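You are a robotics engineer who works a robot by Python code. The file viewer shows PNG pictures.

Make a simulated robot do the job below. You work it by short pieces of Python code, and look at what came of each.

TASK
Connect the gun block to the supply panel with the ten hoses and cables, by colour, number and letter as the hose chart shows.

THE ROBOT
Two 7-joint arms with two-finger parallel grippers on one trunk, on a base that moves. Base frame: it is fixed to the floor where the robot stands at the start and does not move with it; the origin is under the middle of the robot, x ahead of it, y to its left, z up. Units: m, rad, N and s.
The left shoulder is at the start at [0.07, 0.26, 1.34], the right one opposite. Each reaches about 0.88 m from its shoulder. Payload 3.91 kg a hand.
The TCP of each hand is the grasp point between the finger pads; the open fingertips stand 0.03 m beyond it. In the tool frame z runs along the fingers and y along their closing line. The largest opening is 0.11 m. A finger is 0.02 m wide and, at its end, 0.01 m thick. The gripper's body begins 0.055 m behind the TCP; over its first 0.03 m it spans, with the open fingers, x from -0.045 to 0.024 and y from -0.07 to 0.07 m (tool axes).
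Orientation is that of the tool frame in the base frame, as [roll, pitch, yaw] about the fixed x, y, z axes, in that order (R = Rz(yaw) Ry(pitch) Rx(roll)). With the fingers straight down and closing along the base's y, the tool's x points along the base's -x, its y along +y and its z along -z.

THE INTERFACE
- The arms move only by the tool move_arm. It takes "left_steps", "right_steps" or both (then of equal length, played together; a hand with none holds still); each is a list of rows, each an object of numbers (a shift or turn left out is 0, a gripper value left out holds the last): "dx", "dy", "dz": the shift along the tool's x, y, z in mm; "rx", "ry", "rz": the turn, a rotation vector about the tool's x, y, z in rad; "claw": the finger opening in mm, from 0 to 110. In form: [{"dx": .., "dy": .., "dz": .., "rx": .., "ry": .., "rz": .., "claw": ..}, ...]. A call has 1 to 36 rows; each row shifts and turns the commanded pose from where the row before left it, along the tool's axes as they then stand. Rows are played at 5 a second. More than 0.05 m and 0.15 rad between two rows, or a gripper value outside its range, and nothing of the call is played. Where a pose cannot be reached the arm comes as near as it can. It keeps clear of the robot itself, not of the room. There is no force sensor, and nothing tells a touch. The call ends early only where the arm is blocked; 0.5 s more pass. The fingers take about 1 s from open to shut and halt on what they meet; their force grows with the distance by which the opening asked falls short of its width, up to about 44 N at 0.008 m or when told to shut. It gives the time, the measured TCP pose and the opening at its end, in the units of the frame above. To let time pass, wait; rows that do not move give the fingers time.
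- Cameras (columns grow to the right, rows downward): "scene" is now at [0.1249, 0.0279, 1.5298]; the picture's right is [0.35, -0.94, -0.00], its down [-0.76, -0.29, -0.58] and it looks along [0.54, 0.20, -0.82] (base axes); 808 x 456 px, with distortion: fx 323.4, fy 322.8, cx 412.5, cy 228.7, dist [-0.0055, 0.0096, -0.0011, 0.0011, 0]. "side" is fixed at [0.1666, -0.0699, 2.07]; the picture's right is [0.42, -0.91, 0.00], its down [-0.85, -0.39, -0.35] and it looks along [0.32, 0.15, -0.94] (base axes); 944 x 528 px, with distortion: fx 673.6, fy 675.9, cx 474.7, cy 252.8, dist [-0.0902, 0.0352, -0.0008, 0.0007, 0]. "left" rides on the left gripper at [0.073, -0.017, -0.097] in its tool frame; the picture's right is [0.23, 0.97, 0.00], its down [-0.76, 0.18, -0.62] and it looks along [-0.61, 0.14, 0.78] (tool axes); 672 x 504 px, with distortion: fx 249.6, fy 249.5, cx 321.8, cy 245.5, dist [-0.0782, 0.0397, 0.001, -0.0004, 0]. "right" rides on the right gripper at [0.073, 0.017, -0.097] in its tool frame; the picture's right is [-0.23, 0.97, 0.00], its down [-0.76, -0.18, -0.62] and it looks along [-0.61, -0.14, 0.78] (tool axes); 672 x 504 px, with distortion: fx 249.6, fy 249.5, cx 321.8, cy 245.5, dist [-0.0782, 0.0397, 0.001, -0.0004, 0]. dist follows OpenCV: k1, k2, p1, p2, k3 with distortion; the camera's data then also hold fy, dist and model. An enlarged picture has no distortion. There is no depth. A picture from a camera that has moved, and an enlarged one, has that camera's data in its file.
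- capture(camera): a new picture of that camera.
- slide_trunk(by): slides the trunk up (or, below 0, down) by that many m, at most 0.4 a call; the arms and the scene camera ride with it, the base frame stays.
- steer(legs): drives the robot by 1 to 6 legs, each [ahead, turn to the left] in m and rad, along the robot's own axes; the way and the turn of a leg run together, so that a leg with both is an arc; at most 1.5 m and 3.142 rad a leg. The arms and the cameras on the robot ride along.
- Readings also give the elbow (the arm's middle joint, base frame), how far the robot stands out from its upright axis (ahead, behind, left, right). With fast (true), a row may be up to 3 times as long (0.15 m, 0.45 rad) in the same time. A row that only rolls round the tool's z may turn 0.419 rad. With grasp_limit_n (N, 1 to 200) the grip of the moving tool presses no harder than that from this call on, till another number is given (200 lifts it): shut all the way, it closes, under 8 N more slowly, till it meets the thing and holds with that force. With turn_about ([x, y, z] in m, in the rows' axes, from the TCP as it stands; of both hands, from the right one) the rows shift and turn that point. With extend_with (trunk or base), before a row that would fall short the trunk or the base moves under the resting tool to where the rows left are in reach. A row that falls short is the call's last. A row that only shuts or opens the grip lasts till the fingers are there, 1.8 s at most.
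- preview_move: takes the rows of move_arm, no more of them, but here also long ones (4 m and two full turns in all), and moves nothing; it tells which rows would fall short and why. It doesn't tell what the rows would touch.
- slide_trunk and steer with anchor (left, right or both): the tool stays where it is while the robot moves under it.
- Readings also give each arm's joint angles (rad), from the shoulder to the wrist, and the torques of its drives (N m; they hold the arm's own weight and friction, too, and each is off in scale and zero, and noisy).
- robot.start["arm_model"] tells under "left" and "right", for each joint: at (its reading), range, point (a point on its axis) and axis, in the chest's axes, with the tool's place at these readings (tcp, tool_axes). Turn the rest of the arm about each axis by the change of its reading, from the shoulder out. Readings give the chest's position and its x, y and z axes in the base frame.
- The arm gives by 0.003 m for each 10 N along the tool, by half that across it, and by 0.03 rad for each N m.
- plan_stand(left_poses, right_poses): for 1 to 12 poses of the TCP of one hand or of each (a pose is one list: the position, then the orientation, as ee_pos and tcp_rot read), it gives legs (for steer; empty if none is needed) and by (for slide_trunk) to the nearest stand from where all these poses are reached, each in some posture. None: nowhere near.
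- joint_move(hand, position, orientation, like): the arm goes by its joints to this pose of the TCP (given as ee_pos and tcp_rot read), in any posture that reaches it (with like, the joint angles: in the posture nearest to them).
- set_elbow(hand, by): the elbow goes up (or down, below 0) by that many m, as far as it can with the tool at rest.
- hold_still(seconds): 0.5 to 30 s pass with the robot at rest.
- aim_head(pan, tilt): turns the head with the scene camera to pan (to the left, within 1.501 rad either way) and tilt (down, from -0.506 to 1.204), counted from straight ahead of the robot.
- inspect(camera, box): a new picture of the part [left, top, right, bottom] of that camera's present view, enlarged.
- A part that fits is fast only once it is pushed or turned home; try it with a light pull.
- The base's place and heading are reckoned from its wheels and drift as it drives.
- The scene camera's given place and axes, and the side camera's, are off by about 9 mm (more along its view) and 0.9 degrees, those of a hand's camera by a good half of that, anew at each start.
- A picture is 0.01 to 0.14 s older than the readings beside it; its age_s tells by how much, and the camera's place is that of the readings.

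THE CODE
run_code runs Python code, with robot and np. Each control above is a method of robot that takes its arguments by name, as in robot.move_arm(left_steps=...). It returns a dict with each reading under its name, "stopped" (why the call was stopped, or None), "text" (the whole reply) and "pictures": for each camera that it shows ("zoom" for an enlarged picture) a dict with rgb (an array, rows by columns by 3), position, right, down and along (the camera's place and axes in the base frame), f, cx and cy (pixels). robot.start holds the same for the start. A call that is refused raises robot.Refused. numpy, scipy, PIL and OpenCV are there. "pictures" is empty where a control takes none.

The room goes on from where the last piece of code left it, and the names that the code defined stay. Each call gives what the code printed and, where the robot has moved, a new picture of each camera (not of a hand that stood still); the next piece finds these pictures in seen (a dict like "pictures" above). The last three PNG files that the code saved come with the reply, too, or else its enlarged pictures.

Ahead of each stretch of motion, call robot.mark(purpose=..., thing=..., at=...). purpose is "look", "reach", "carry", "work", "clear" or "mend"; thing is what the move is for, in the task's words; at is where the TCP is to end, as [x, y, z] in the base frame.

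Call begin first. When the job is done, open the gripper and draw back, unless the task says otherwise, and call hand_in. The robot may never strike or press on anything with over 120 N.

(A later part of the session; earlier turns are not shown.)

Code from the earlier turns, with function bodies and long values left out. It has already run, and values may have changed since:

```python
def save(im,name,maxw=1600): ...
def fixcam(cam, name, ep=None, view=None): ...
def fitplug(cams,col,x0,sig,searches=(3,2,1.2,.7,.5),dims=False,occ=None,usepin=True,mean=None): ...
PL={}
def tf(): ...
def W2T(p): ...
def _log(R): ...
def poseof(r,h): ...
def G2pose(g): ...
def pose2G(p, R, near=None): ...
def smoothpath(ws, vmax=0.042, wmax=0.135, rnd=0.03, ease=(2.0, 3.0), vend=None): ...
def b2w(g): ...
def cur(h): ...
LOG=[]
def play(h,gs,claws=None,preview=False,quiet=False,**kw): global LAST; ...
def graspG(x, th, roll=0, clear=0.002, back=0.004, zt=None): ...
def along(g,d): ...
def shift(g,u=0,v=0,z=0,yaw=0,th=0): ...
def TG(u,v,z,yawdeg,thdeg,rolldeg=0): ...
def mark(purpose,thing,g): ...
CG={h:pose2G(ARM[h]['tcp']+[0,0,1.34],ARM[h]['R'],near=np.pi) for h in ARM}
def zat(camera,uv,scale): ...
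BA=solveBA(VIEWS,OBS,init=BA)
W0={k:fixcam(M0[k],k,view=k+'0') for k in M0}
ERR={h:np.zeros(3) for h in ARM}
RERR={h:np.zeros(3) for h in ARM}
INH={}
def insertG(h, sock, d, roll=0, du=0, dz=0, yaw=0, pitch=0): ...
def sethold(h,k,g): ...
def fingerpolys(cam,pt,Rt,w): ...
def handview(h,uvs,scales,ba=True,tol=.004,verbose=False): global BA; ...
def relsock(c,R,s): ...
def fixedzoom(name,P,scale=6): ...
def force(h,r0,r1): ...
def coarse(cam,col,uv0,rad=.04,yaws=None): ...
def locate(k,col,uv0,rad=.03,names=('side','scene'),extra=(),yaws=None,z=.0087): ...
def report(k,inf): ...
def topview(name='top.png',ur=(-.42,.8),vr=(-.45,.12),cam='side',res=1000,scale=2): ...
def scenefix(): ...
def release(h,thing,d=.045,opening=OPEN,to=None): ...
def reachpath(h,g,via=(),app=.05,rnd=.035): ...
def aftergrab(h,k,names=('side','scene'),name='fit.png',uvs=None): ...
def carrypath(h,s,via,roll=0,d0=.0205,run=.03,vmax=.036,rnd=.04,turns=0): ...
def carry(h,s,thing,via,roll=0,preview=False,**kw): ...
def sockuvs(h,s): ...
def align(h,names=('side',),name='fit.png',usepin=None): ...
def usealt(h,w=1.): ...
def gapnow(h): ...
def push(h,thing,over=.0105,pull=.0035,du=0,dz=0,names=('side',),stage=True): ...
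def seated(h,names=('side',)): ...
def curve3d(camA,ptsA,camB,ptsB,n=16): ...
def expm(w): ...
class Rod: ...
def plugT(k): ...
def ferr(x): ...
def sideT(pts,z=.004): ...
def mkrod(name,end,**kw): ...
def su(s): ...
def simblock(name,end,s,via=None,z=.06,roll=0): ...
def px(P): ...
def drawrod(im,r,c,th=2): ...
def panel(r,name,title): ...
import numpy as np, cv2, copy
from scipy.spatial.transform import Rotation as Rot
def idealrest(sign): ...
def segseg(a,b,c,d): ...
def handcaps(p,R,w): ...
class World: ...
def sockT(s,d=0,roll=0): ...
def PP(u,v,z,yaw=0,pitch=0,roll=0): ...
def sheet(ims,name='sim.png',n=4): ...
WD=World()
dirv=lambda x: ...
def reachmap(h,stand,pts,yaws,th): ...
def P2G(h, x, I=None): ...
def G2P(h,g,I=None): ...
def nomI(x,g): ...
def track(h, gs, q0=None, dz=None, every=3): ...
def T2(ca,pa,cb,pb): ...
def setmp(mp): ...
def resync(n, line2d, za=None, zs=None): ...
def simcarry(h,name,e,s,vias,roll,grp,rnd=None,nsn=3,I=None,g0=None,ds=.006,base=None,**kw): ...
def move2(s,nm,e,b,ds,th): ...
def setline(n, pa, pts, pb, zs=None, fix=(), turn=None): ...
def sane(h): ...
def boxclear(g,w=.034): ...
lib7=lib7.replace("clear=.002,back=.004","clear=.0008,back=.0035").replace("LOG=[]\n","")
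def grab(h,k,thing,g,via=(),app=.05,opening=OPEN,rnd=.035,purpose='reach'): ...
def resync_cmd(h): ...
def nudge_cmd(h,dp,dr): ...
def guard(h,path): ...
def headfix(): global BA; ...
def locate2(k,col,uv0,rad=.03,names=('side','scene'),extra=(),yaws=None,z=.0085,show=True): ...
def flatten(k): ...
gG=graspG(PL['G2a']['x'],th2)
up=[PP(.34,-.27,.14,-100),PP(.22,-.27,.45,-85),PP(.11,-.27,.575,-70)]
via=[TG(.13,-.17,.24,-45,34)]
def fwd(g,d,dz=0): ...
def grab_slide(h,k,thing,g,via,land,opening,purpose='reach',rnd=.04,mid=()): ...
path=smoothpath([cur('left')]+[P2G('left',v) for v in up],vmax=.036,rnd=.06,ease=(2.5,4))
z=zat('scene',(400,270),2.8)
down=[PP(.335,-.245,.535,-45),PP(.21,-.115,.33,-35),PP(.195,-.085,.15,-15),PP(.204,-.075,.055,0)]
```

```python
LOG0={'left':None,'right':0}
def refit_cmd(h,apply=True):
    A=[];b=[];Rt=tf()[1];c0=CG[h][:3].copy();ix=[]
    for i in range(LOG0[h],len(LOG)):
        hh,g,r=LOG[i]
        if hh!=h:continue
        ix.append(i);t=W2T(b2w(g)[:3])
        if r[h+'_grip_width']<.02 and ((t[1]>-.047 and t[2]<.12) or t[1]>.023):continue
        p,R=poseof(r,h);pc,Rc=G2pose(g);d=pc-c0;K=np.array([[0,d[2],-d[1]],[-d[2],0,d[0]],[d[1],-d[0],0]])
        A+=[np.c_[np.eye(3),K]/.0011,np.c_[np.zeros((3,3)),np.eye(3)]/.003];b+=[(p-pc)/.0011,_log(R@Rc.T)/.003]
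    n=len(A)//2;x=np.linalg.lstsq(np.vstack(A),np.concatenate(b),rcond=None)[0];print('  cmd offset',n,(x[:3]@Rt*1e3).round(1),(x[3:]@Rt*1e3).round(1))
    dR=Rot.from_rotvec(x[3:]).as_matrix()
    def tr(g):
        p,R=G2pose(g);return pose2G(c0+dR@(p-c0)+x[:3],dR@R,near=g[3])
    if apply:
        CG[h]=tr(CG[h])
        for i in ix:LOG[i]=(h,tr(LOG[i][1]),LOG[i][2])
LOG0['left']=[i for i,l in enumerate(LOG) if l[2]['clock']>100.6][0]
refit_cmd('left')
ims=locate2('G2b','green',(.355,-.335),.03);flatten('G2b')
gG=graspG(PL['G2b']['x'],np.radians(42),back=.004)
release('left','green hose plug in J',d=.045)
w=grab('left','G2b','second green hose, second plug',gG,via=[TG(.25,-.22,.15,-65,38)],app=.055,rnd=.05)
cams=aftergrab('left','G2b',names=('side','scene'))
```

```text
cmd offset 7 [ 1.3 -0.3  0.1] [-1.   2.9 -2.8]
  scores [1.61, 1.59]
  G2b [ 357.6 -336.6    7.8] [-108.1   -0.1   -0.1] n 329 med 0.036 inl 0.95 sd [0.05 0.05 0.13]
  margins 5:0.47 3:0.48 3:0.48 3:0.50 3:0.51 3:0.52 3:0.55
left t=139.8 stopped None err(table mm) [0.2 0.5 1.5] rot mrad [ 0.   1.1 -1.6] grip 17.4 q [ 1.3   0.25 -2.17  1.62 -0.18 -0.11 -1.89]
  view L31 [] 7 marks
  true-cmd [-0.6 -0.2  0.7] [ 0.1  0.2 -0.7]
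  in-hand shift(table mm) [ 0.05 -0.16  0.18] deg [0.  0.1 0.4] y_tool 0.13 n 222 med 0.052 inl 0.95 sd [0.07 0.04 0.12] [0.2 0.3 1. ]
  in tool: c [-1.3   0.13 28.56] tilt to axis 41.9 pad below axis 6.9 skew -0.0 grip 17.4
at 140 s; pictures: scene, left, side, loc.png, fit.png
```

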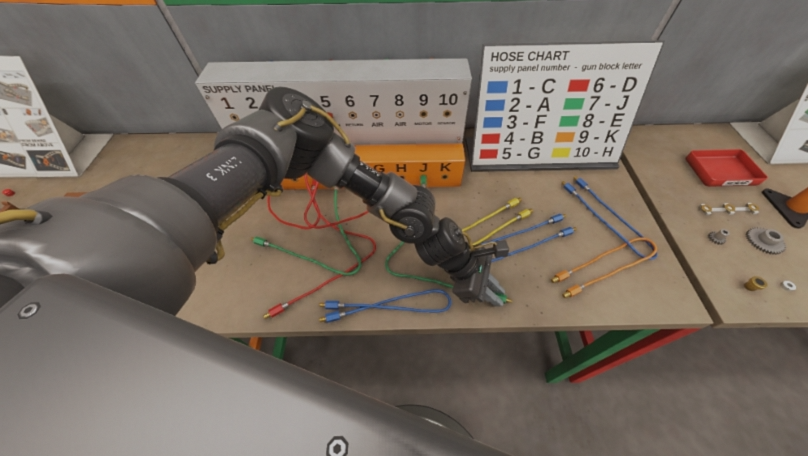

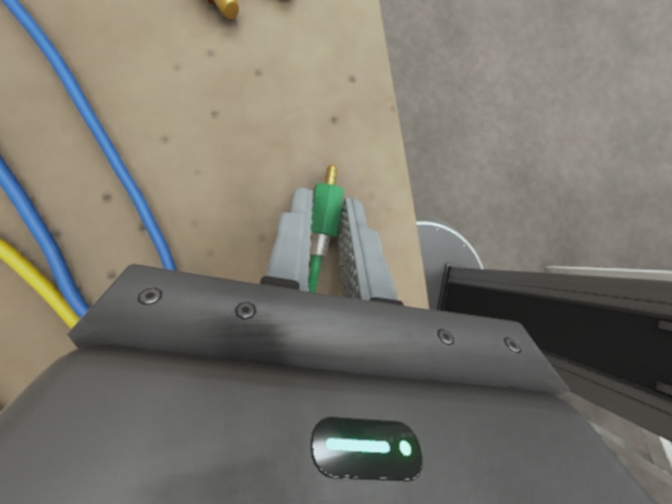

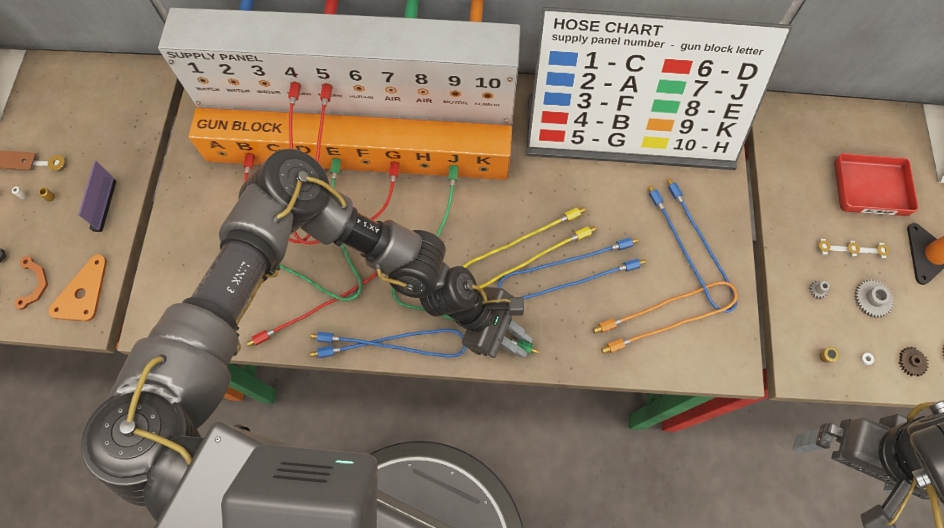

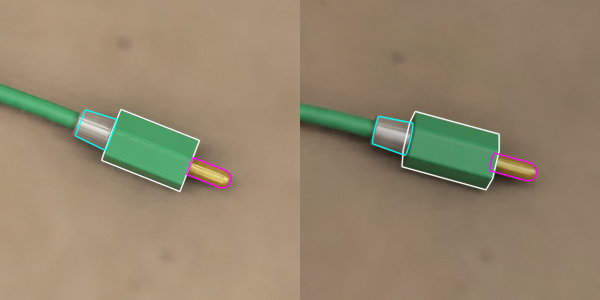

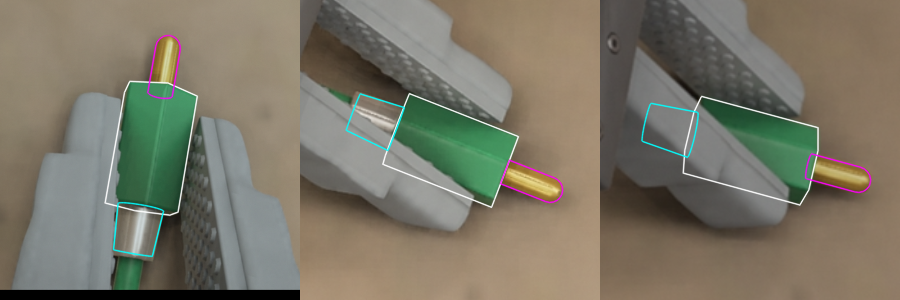

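```python
setline('G2',sockT('J'),[(.195,-.1,.03),(.16,-.16,.012),(.115,-.215),(.11,-.27),(.18,-.29),(.26,-.308)],plugT('G2b'),fix=(0,),turn=.8*np.sign(Rot.from_matrix(WD.rest[WD.names.index('G2')][10]).as_rotvec()[2]))
setline('B1',PP(-.008,-.34,.008,90),[(.06,-.345,.008),(.12,-.35),(.18,-.36),(.23,-.362),(.25,-.34),(.22,-.315),(.16,-.32),(.1,-.342,.0033),(.06,-.355)],PP(-.002,-.368,.008,100))
wq=WD.only(['G2','B1']);wq.settle(6);WD.merge(wq)
vias=[PP(.33,-.3,.12,-100),PP(.24,-.17,.27,-55),PP(.1,-.05,.215,-8)]
wq,im,path=simcarry('left','G2',1,'7',vias,0,['G2','B1','R3','G1','R2'],rnd=[.05,.07,.04],nsn=3,ds=.008);sheet(im);WD.merge(wq.only(['G2','R2']))
if np.linalg.norm(wq.plug('B1',0)[:2]-WD.plug('B1',0)[:2])<.01 and wq.maxf<.4:
    carry('left','7','green hose plug to supply socket 7',[P2G('left',v) for v in vias],roll=0,rnd=[.05,.07,.04])
    cams=align('left',names=('side',))
    if sane('left'):
        usealt('left',.5);print(push('left','green hose plug into supply socket 7',names=()))
```

```text
G2 fixed | fixed
  B1 [  -6 -341    8] [86 -1  0] | [  -3 -369    8] [105   1   0]
  R3 fixed | [-132 -358    8] [128   0   0]
  G1 [-213 -172    8] [74  0  0] | fixed
  R2 fixed | fixed
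  rows 21 max contact 0.16
  margins 3:0.45 3:0.55 4:0.47 4:0.38 4:0.41 5:0.35 5:0.42 5:0.45
left t=144.5 stopped None err(table mm) [-0.7 -0.1  0.1] rot mrad [-0.8  0.4 -1.6] grip 17.4 q [ 1.74  0.55 -2.14  1.56 -0.92 -0.56 -0.24]
  view L32 ['6', '7', '8', '9'] 0 marks
  true-cmd [-0.2 -0.2 -0.6] [-0.4  0.5 -0.9]
  tip-socket u -0.15 z -0.62, face gap 20.74, yaw -0.1 pitch -0.0
  in-hand shift(table mm) [ 0.12 -0.13 -0.07] deg [-0.4  0.6 -0.6] y_tool 0.25 n 106 med 0.060 inl 0.96 sd [0.09 0.09 0.17] [0.3 0.4 1.2]
  tip-socket u 0.14 z -0.40, face gap 20.87, yaw -0.4 pitch 0.6
  entered: gap 7.2
  pressed: gap -1.9 force [ 0.3 17.7  1.6]
  pulled: gap -0.0 force [-0.7 -7.6 -3.1]
  view L33 ['8'] 0 marks
  true-cmd [-0.4  3.9 -1. ] [12.2 -3.3  0.8]
  in-hand shift(table mm) [ 0.05 -0.14  0.04] deg [-0.  -0.1  0.1] y_tool 0.24 n 23 med 0.017 inl 1.00 sd [0.17 0.1  0.43] [0.4 1.  1.3]
  tip-socket u -0.10 z 0.16, face gap -0.01, yaw 0.1 pitch 0.6
True
at 148 s; pictures: scene, left, side, sim.png, fit.png, seat.png
```

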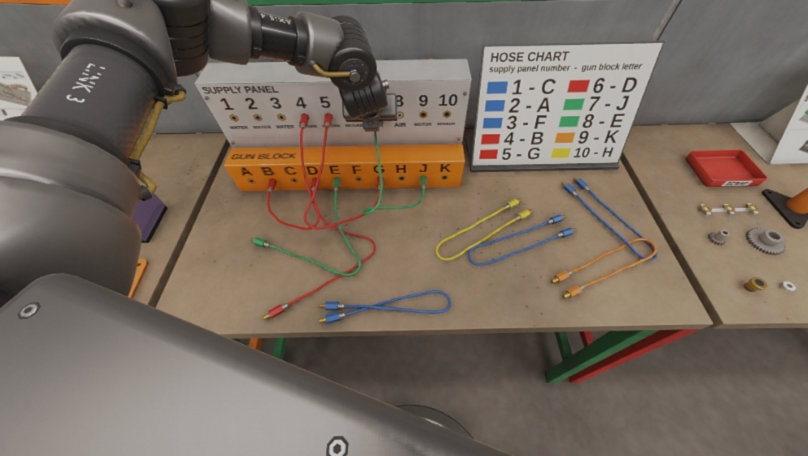

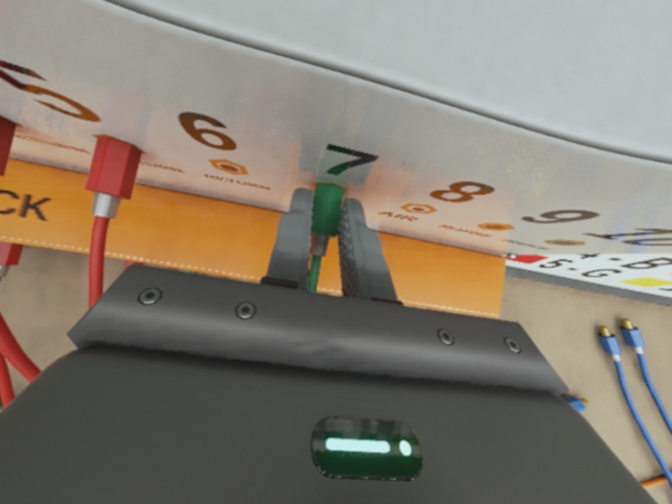

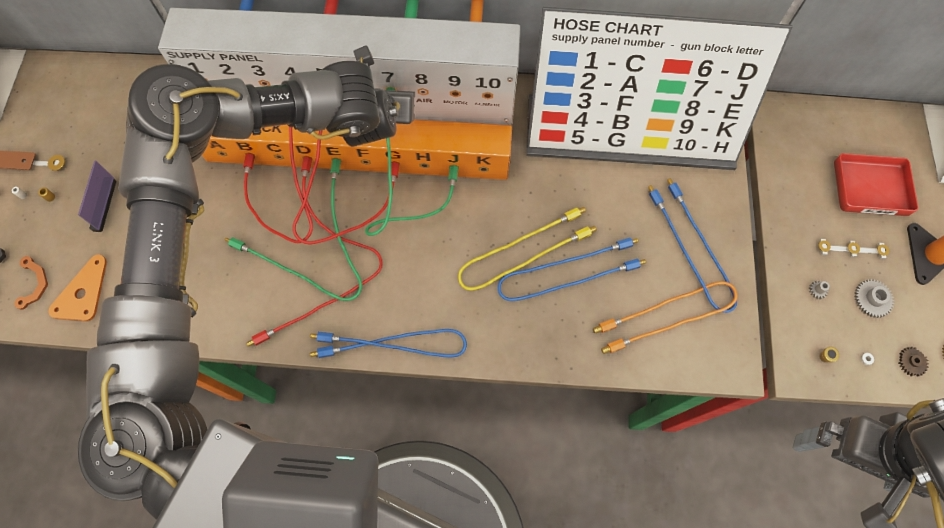

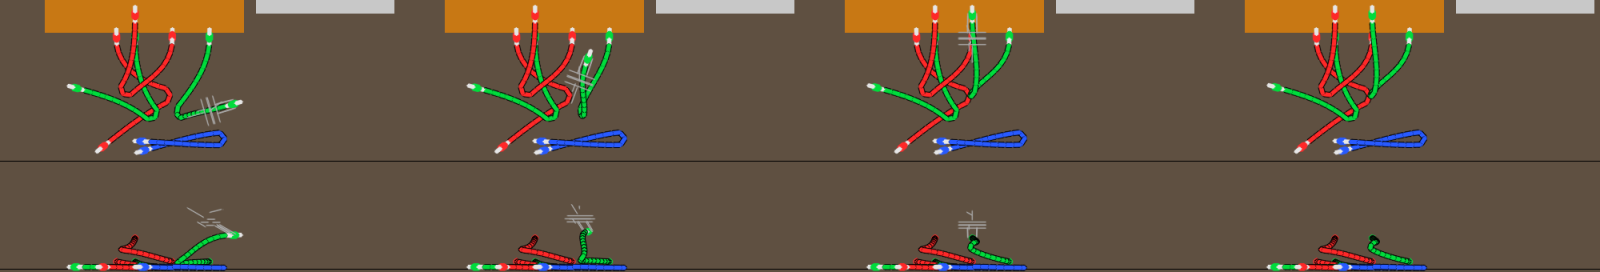

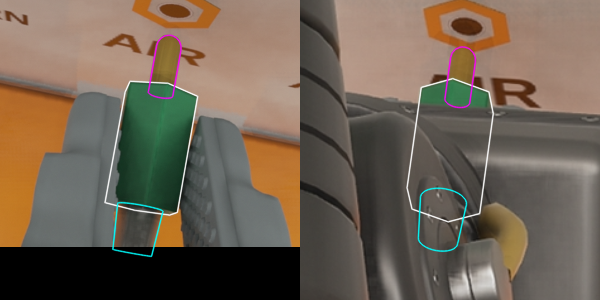

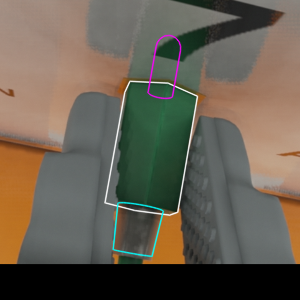

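```python
refit_cmd('left')
ims=locate2('Ya','yellow',(.44,-.068),.02,show=False);flatten('Ya')
thY=np.radians(45);gG=graspG(PL['Ya']['x'],thY,back=.004);I=nomI(PL['Ya']['x'],gG)
vias=[PP(.42,-.075,.1,-55),PP(.25,-.09,.2,-20),PP(.16,-.075,.17,-3,0,8),PP(.15,-.07,.05,0,0,12)]
wq,im,path=simcarry('left','Y',0,'H',vias,12,['Y','G2','B2','B1'],rnd=[.05,.06,.04,.025],nsn=3,I=I,g0=gG,ds=.007);sheet(im)
via=[TG(.24,-.08,.22,-35,44)];g1=along(cur('left'),-.045)
q=track('left',smoothpath([g1]+via+[along(gG,-.055),gG]));q=track('left',path,q)
```

```text
cmd offset 10 [0.1 0.  0.1] [-0.1 -0.4 -0.3]
  scores [1.45, 1.45]
  Ya [440.6 -68.    6.5] [-60.6   1.5  -1. ] n 308 med 0.054 inl 0.84 sd [0.1  0.04 0.18]
  Y fixed | [ 391 -129    8] [-65   0   0]
  G2 fixed | fixed
  B2 [ 543 -123    8] [-67   0   0] | [ 560 -165    8] [-69   0   0]
  B1 [  -6 -341    8] [84 -1  0] | [  -4 -369    8] [103   1   0]
  rows 18 max contact 0.28
  margins 5:0.42 3:0.54 3:0.56 3:0.54 2:0.40 2:0.38
  margins 2:0.40 2:0.59 5:0.62 5:0.08 5:0.08 5:0.29 5:0.35
at 148 s; pictures: sim.png
```

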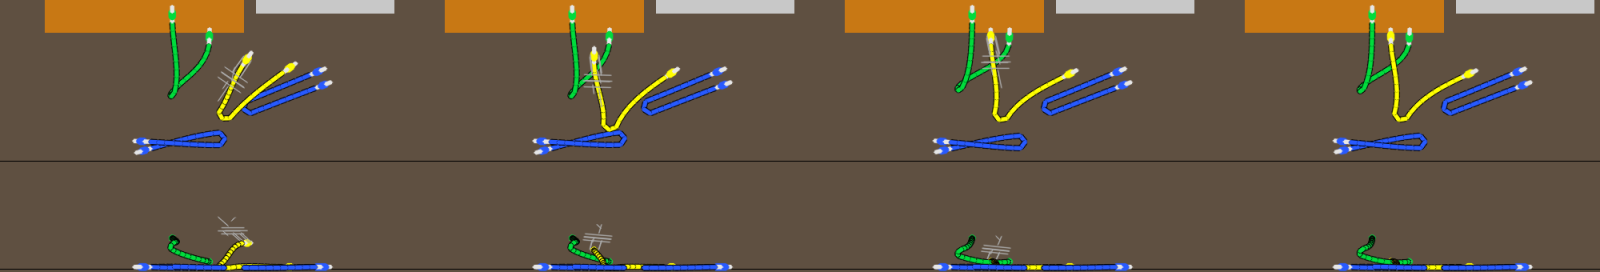

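```python
WD.merge(wq.only(['Y','G2']))
release('left','green hose plug in 7',d=.045,opening=32)
w=grab('left','Ya','yellow cable plug',gG,via=via,app=.055,rnd=.05,opening=32)
cams=aftergrab('left','Ya',names=('side','scene'))
```

```text
margins 5:0.45 3:0.52 3:0.54 3:0.52 2:0.39 2:0.38
left t=153.1 stopped stopped in row 15 (left hand): the arm was blocked; the commanded pose is now the measured one err(table mm) [-1.6  0.1  1.5] rot mrad [-0.3  1.4  6.9] grip 23.4 q [ 1.24 -0.05 -2.19  0.72 -0.17 -0.03 -1.26]
clock: 153.1
left_ee_pos: [0.7212, -0.0188, 0.879]
left_tcp_rot: [-3.141, -0.784, -0.688]
left_grip_width: 0.0234
left_joint angles: [1.244, -0.049, -2.187, 0.716, -0.169, -0.031, -1.26]
left_joint torques: [22.81, -1.7, 3.92, 0.48, 0.96, 0.24, 0.41]
left_elbow: [0.4219, 0.2162, 1.2005]
right_ee_pos: [0.3986, -0.4804, 1.2408]
right_tcp_rot: [3.141, 0.001, 3.14]
right_grip_width: 0.1098
right_joint angles: [-0.311, 2.215, 0.325, 2.039, -1.22, 0.511, 2.339]
right_joint torques: [11.46, 13.88, 6.35, -2.17, 0.06, 0.14, -0.16]
right_elbow: [0.1704, -0.557, 1.5542]
left joints allow a turn about the tool's z of: [2.094, -4.887]
trunk travel left (down, up): [-0.847, 0.093]
robot x, y, heading: [0.0019, -0.0002, 0.003]
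stands out: [0.757, 0.284, 0.325, 0.641]
chest position: [0.0003, -0.0006, 1.3368]
chest axes: [[1.0, 0.0, 0.0002], [0.0, 1.0, 0.0002], [-0.0002, -0.0002, 1.0]]
head pan, tilt: [0.358, 0.955]
stopped in row 15 (left hand): the arm was blocked; the commanded pose is now the measured one
Traceback (most recent call last):
  File "code75", line 4, in <module>
    w=grab('left','Ya','yellow cable plug',gG,via=via,app=.055,rnd=.05,opening=32)
RuntimeError: move ended short
at 153 s; pictures: scene, left, side
```

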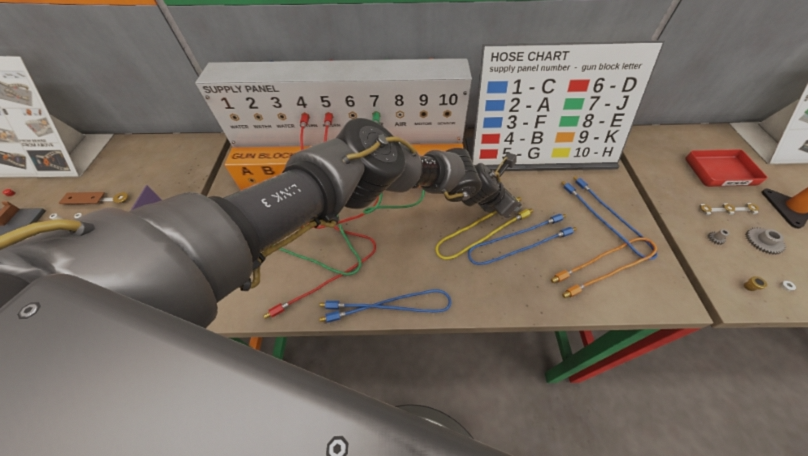

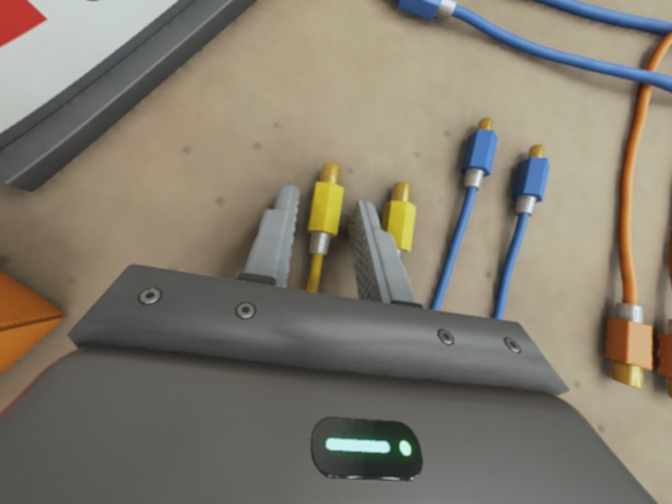

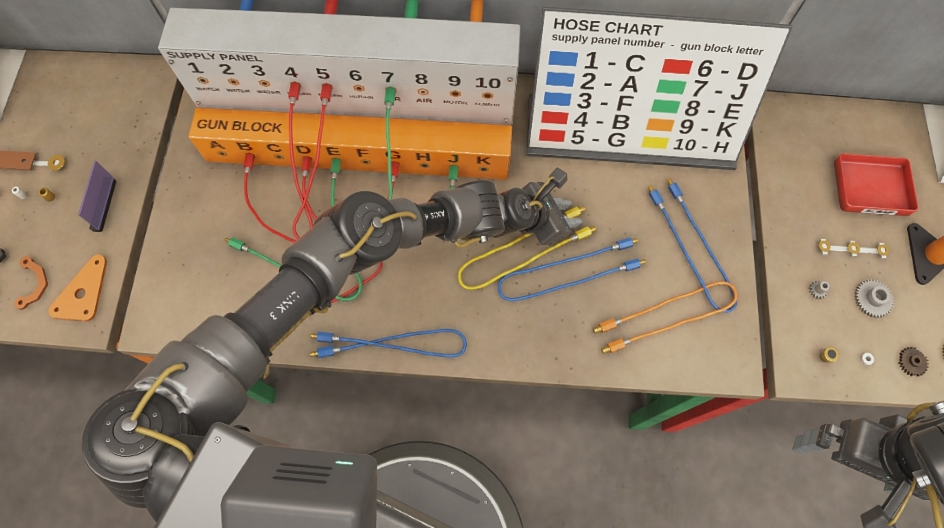

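```python
resync_cmd('left');LOG0['left']=len(LOG)
cams,pt,Rt=handview('left',[(325,205),(130,120),(330,70),(540,120)],[4,2.6,2.6,2.6])
print('pad corner over table %.1f mm'%(W2T(pt+Rt@np.array([-.01,0,.03]))[2]*1e3))
sd=fixcam(fixedzoom('side',PL['Ya']['x'][:3]),'side');sc_=fixcam(fixedzoom('scene',PL['Ya']['x'][:3]),'scene')
x,inf=fitplug([cams[0],sd,W0['side']][:2],'yellow',PL['Ya']['x'],[.003,.003,.003,.1,.1,.2],occ=[fingerpolys(c,pt,Rt,.024) for c in(cams[0],sd)]);print((W2T(x[:3])*1e3).round(1),np.degrees(x[3:]-[BA['g'][2],0,0]).round(1),inf['n'],inf['inl'])
save(np.hstack([cams[0]['rgb'][:455,100:560],sd['rgb'][:455,250:700],sc_['rgb'][:,180:630]]),'a.png')
```

```text
(array([422.4, -76.8,  30.4]), array([-60.2,  44.9,   0. ]))
  view L35 [] 5 marks
  true-cmd [ 0.   0.  -0.8] [0.  0.3 0.2]
pad corner over table 1.3 mm
[440.  -67.1   8.7] [-59.7   0.   -4.6] 259 0.8918918918918919
at 153 s; pictures: a.png
```

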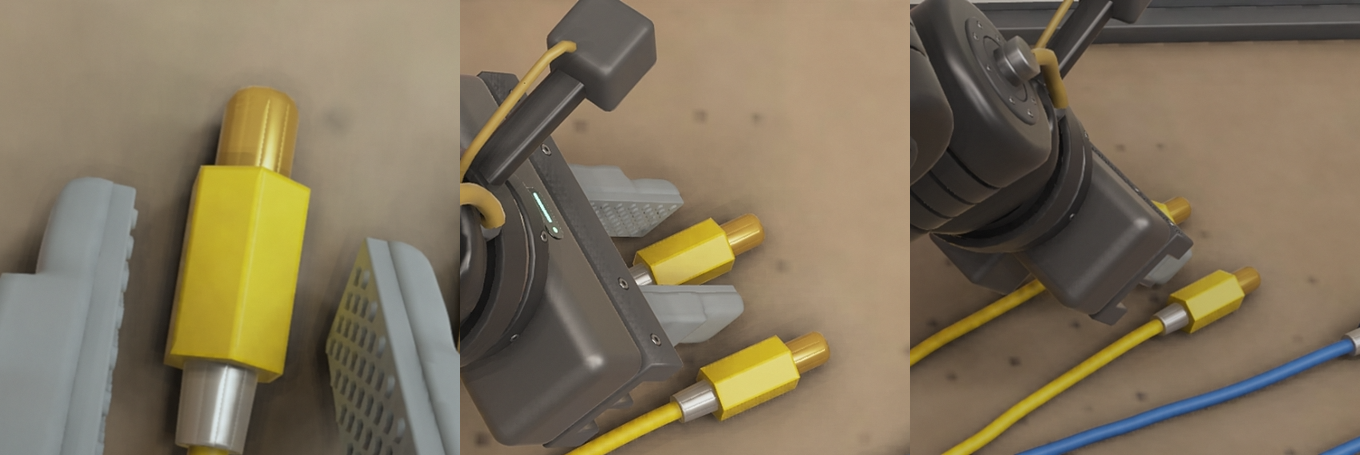

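```python
lib7=lib7.replace("clear=.0008,back=.0035","clear=.0016,back=.004");exec(lib7)
PL['Ya']['x']=x.copy();PL['Ya']['x'][2]=BA['g'][8]+.0083
g=shift(cur('left'),z=.0004);g[:3]+=(np.dot(x[:3]-pt,Rt[:,1]))*Rt[:,1]
r=play('left',[g,g],[32,0]);sethold('left','Ya',g)
cams=aftergrab('left','Ya',names=('side','scene'))
```

```text
left t=153.9 stopped None err(table mm) [ 1.7 -1.2 -1.1] rot mrad [-1.3 -1.4  0.5] grip 17.4 q [ 1.24 -0.05 -2.18  0.71 -0.17 -0.03 -1.26]
  view L36 [] 5 marks
  true-cmd [ 1.2 -0.  -1.3] [-0.  -0.4  0.1]
  in-hand shift(table mm) [ 0.35  0.03 -0.02] deg [-0.2  0.2 -0.4] y_tool 0.14 n 142 med 0.084 inl 0.78 sd [0.08 0.09 0.19] [0.3 0.4 1.3]
  in tool: c [-1.32  0.14 28.65] tilt to axis 44.7 pad below axis 7.1 skew 0.2 grip 17.4
at 154 s; pictures: scene, left, side, fit.png
```

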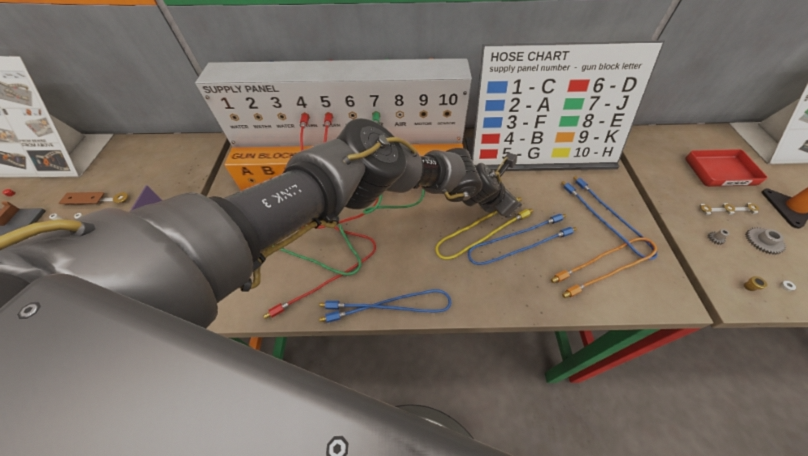

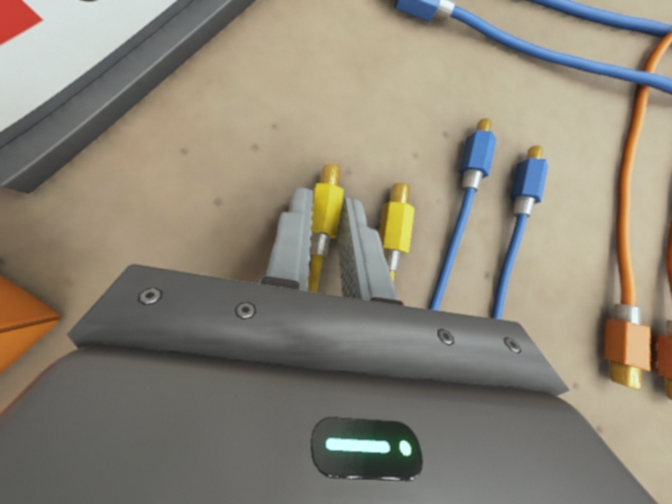

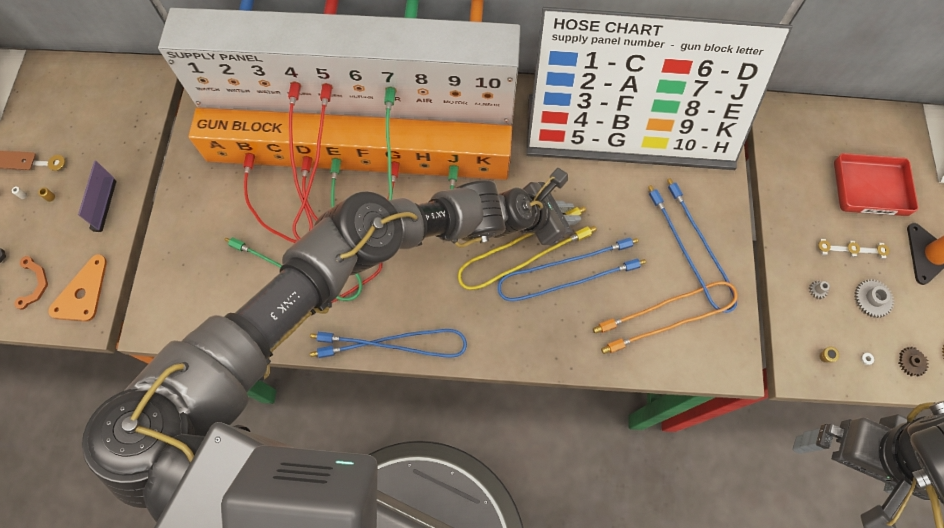

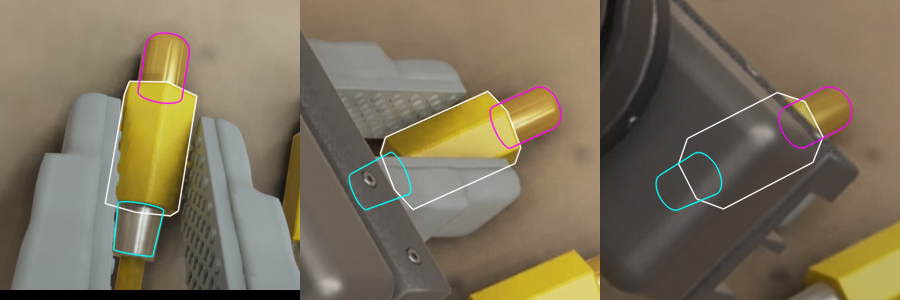

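```python
carry('left','H','yellow cable plug to gun block H',[P2G('left',v) for v in vias],roll=np.radians(12),rnd=[.05,.06,.04,.025])
cams=align('left',names=())
```

```text
margins 2:0.39 2:0.56 5:0.68 5:0.11 5:0.07 5:0.29 5:0.35
left t=158.0 stopped None err(table mm) [ 2.2 -0.1 -2.5] rot mrad [-8.8  1.8 -4.7] grip 0.1 q [ 1.42  0.21 -2.18  1.33 -1.08 -0.79 -0.06]
  view L37 ['F', 'H'] 0 marks
  true-cmd [ 1.8  0.2 -1.5] [-7.5  2.2 -5.3]
  tip-socket u 1.97 z -1.73, face gap 20.42, yaw -0.3 pitch -0.4
  in-hand shift(table mm) [0. 0. 0.] deg [0. 0. 0.] y_tool 0.14 n 0 med 9.000 inl 0.00 sd [1.  1.  0.3] [0.5 0.7 1.7]
  tip-socket u 1.97 z -1.73, face gap 20.42, yaw -0.3 pitch -0.4
at 158 s; pictures: scene, left, side, fit.png
```

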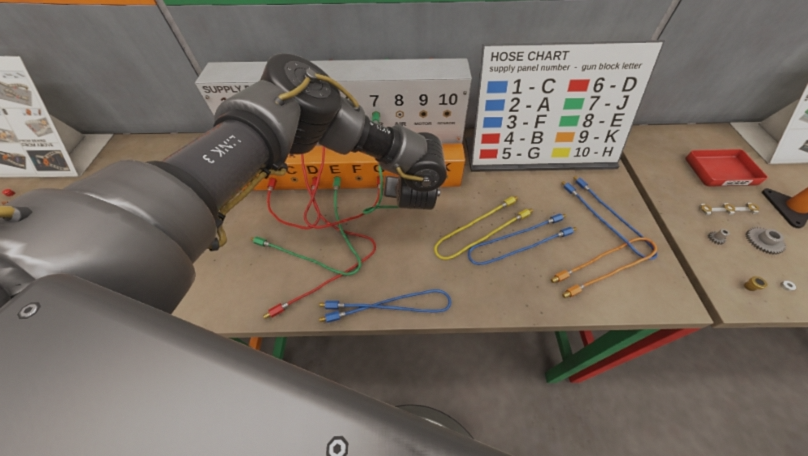

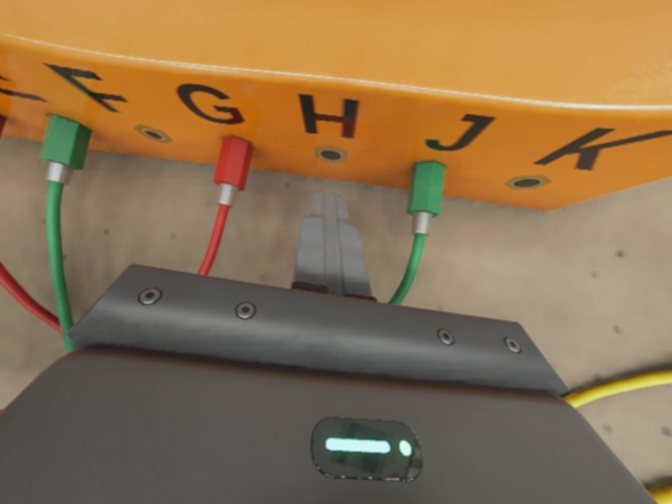

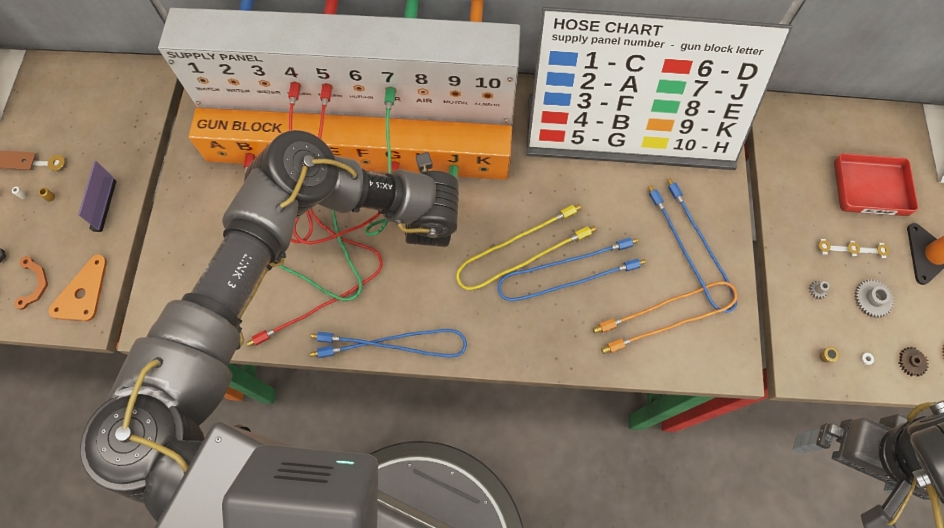

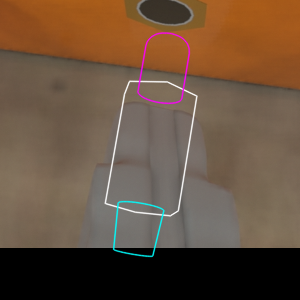

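```python
INH.pop('left');ERR['left']*=0;RERR['left']*=0
refit_cmd('left')
ims=locate2('Ya','yellow',(.437,-.062),.025);flatten('Ya')
thY=np.radians(42);gG=graspG(PL['Ya']['x'],thY,back=.0035)
via=[TG(.16,-.1,.17,-5,44,6),TG(.28,-.11,.18,-35,43)]
rp=reachpath('left',gG,via,.055,.05);track('left',rp);print(track.ok)
if track.ok:
    w=grab('left','Ya','yellow cable plug, slipped out',gG,via=via,app=.055,rnd=.05,opening=32,purpose='mend')
    cams=aftergrab('left','Ya',names=('side',))
```

```text
cmd offset 2 [ 2.  -0.2 -1.9] [-5.1 -0.4 -2.3]
  scores [1.44, 1.45]
  Ya [432.4 -63.1   6.4] [-59.    1.1  -1. ] n 305 med 0.043 inl 0.84 sd [0.1  0.04 0.18]
  margins 5:0.34 5:0.22 3:0.57 3:0.53 2:0.43 2:0.37
True
  margins 5:0.34 5:0.22 3:0.57 3:0.53 2:0.43 2:0.37
left t=162.0 stopped None err(table mm) [0.8 2.  1.3] rot mrad [ 0.7  4.  -0.3] grip 17.2 q [ 1.27 -0.06 -2.18  0.7  -0.24 -0.   -1.23]
  view L39 [] 4 marks
  true-cmd [0.1 1.5 0.8] [ 0.8  4.  -1.4]
  in-hand shift(table mm) [-0.55 -0.41  0.17] deg [ 0.4  0.4 -0.3] y_tool 0.07 n 98 med 0.079 inl 0.79 sd [0.09 0.1  0.2 ] [0.3 0.4 1.6]
  in tool: c [-3.82  0.07 27.48] tilt to axis 41.4 pad below axis 6.0 skew -0.4 grip 17.2
at 162 s; pictures: scene, left, side, loc.png, fit.png
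```

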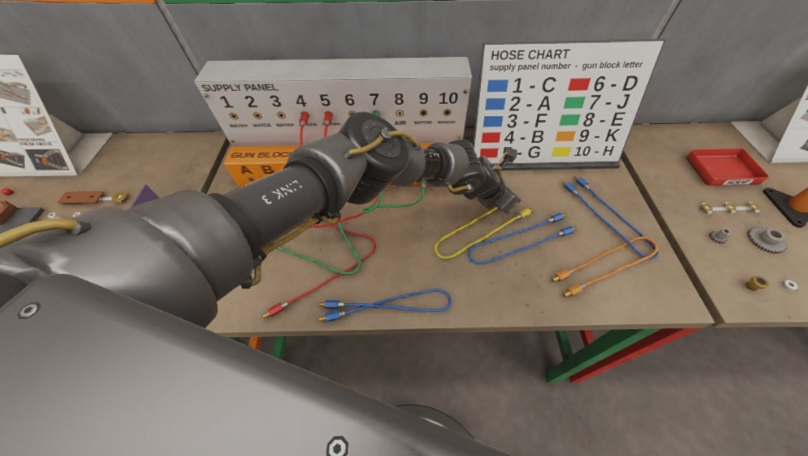

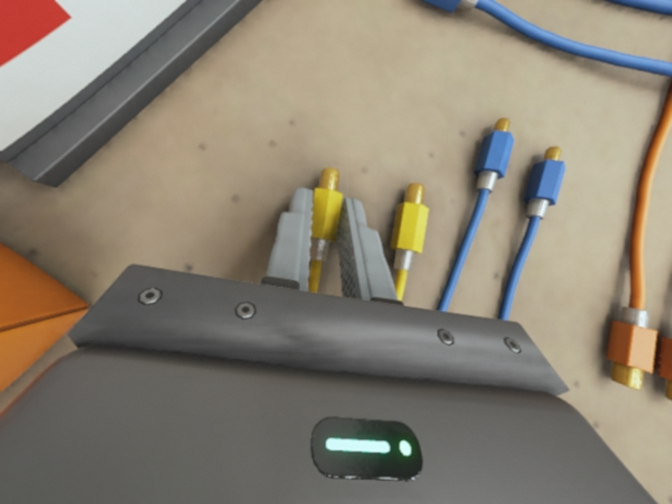

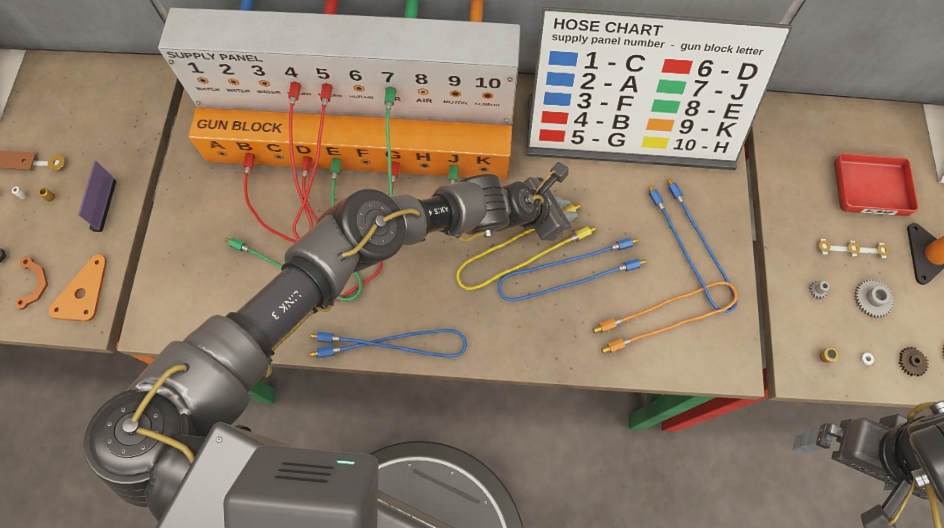

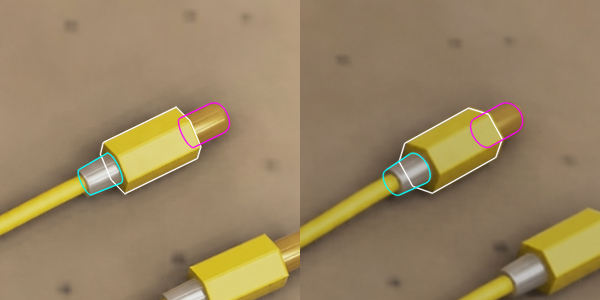

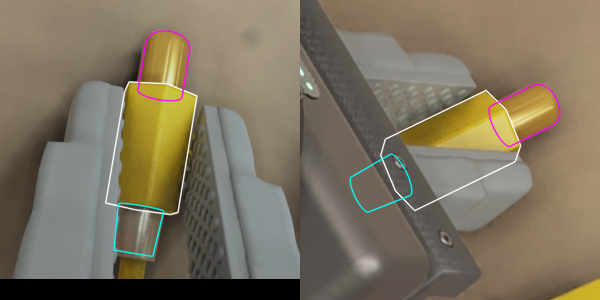

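```python
def lift_carry(h,s,thing,vias,roll=0,rnd=None,**kw):
    gs=[P2G(h,v) for v in vias];rnd=list(rnd or [.05]*len(vias))
    g=gs[0];p1=smoothpath([cur(h),g],vmax=.034,ease=(2,1));guard(h,p1+carry_rest(h,s,gs,roll,rnd,**kw))
    mark('carry',thing,insertG(h,s,0,np.radians(roll)));r=play(h,p1,quiet=True)
    if r[h+'_grip_width']<.012:print('SLIPPED');INH.pop(h);return False
    INH[h].update(sock=s,roll=np.radians(roll));r=play(h,carry_rest(h,s,gs,roll,rnd,**kw))
    if r[h+'_grip_width']<.012:print('SLIPPED LATE');INH.pop(h);return False
    return True
def carry_rest(h,s,gs,roll,rnd,vmax=.036,turns=0):
    gi=insertG(h,s,.0205,np.radians(roll));gi[3]+=2*np.pi*turns
    return smoothpath(gs+[shift(gi,v=-.03),gi],vmax=vmax,rnd=rnd[1:]+[.016],ease=(1.5,4))
vias=[PP(.415,-.072,.085,-55),PP(.25,-.09,.2,-20),PP(.16,-.075,.17,-3,0,8),PP(.15,-.07,.05,0,0,12)]
if lift_carry('left','H','yellow cable plug to gun block H',vias,12,[.05,.06,.04,.025]):
    cams=align('left',names=())
```

```text
margins 2:0.37 2:0.50 2:0.67 5:0.29 5:0.08 5:0.23 5:0.37 5:0.36
left t=166.7 stopped None err(table mm) [0.1 2.3 3.1] rot mrad [0.1 0.6 3. ] grip 17.2 q [ 1.44  0.22 -2.2   1.32 -1.06 -0.7  -0.09]
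  view L40 ['F', 'H', 'K'] 0 marks
  true-cmd [-0.4  2.   1.8] [-0.2 -0.5  1.6]
  tip-socket u -0.42 z 1.73, face gap 18.52, yaw 0.1 pitch -0.0
  in-hand shift(table mm) [ 0.02 -0.23 -0.02] deg [ 0.   0.  -0.1] y_tool 0.10 n 9 med 0.010 inl 0.89 sd [0.11 0.16 0.3 ] [0.4 0.7 1.6]
  tip-socket u -0.42 z 1.72, face gap 18.75, yaw 0.1 pitch 0.0
at 167 s; pictures: scene, left, side, fit.png
```

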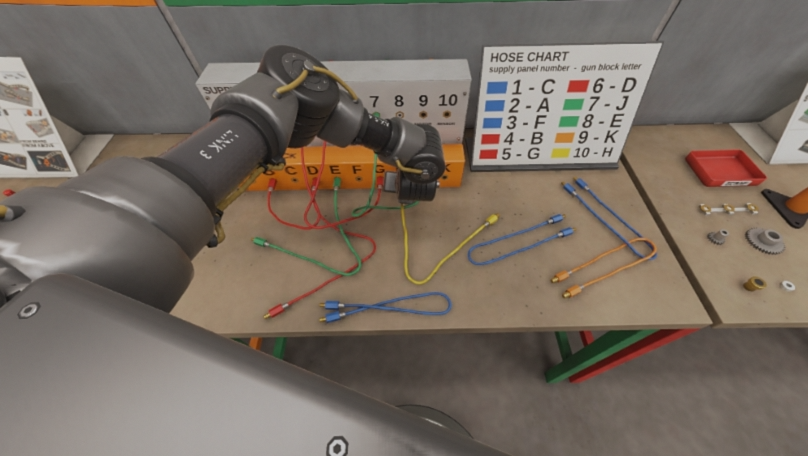

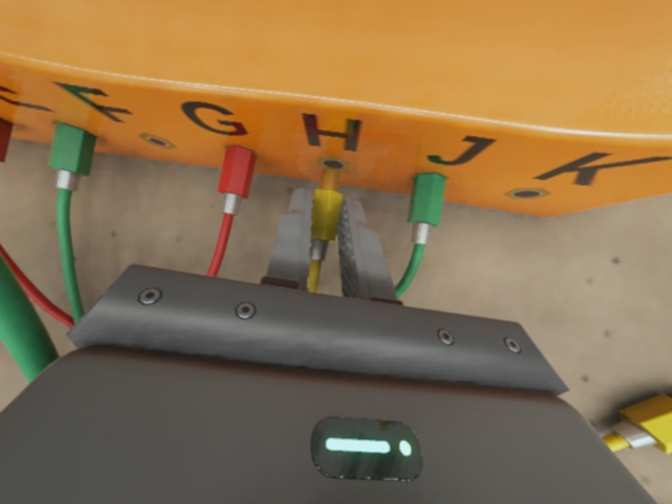

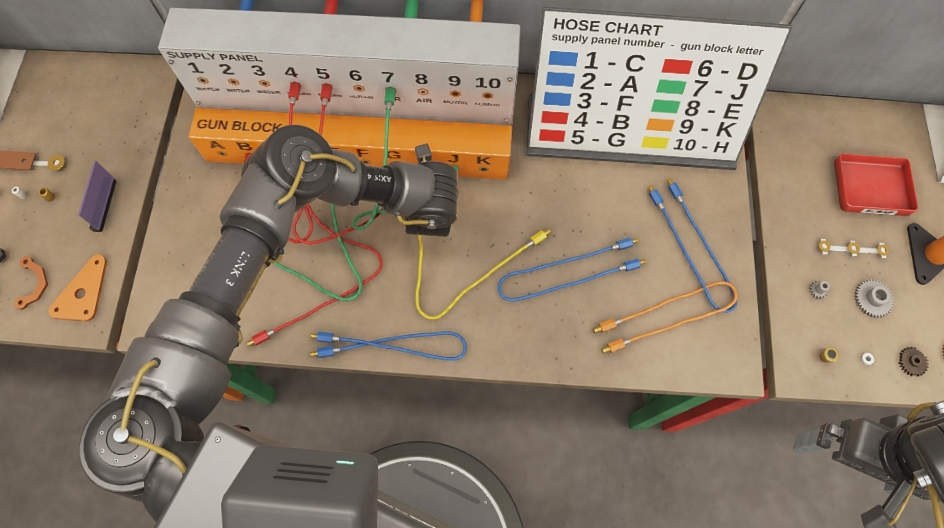

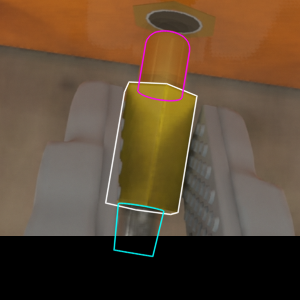

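```python
print(push('left','yellow cable plug into gun block H',names=()))
refit_cmd('left')
ims=locate2('Yb','yellow',(.375,-.125),.04);flatten('Yb')
```

```text
entered: gap 8.3
  pressed: gap -0.6 force [ 1.3 20.  -3. ]
  pulled: gap -0.8 force [ 0.3 -1.9 -3.2]
  view L41 ['K'] 0 marks
  true-cmd [-1.   4.1  2.8] [ 3.8 -1.6  4.3]
  in-hand shift(table mm) [ 0.01 -0.6  -0.08] deg [-0.1  0.1  0.2] y_tool 0.10 n 9 med 0.022 inl 1.00 sd [0.15 0.17 0.49] [0.5 1.1 1.6]
  tip-socket u -0.71 z 1.12, face gap 0.48, yaw 0.1 pitch 0.3
True
  cmd offset 5 [0.3 1.4 1.7] [ 0.5  1.6 -0.1]
  scores [1.46, 1.48]
  Yb [ 374.8 -121.6    6.7] [-56.7   1.8  -1.4] n 311 med 0.059 inl 0.91 sd [0.12 0.05 0.21]
at 170 s; pictures: scene, left, side, seat.png, loc.png
```

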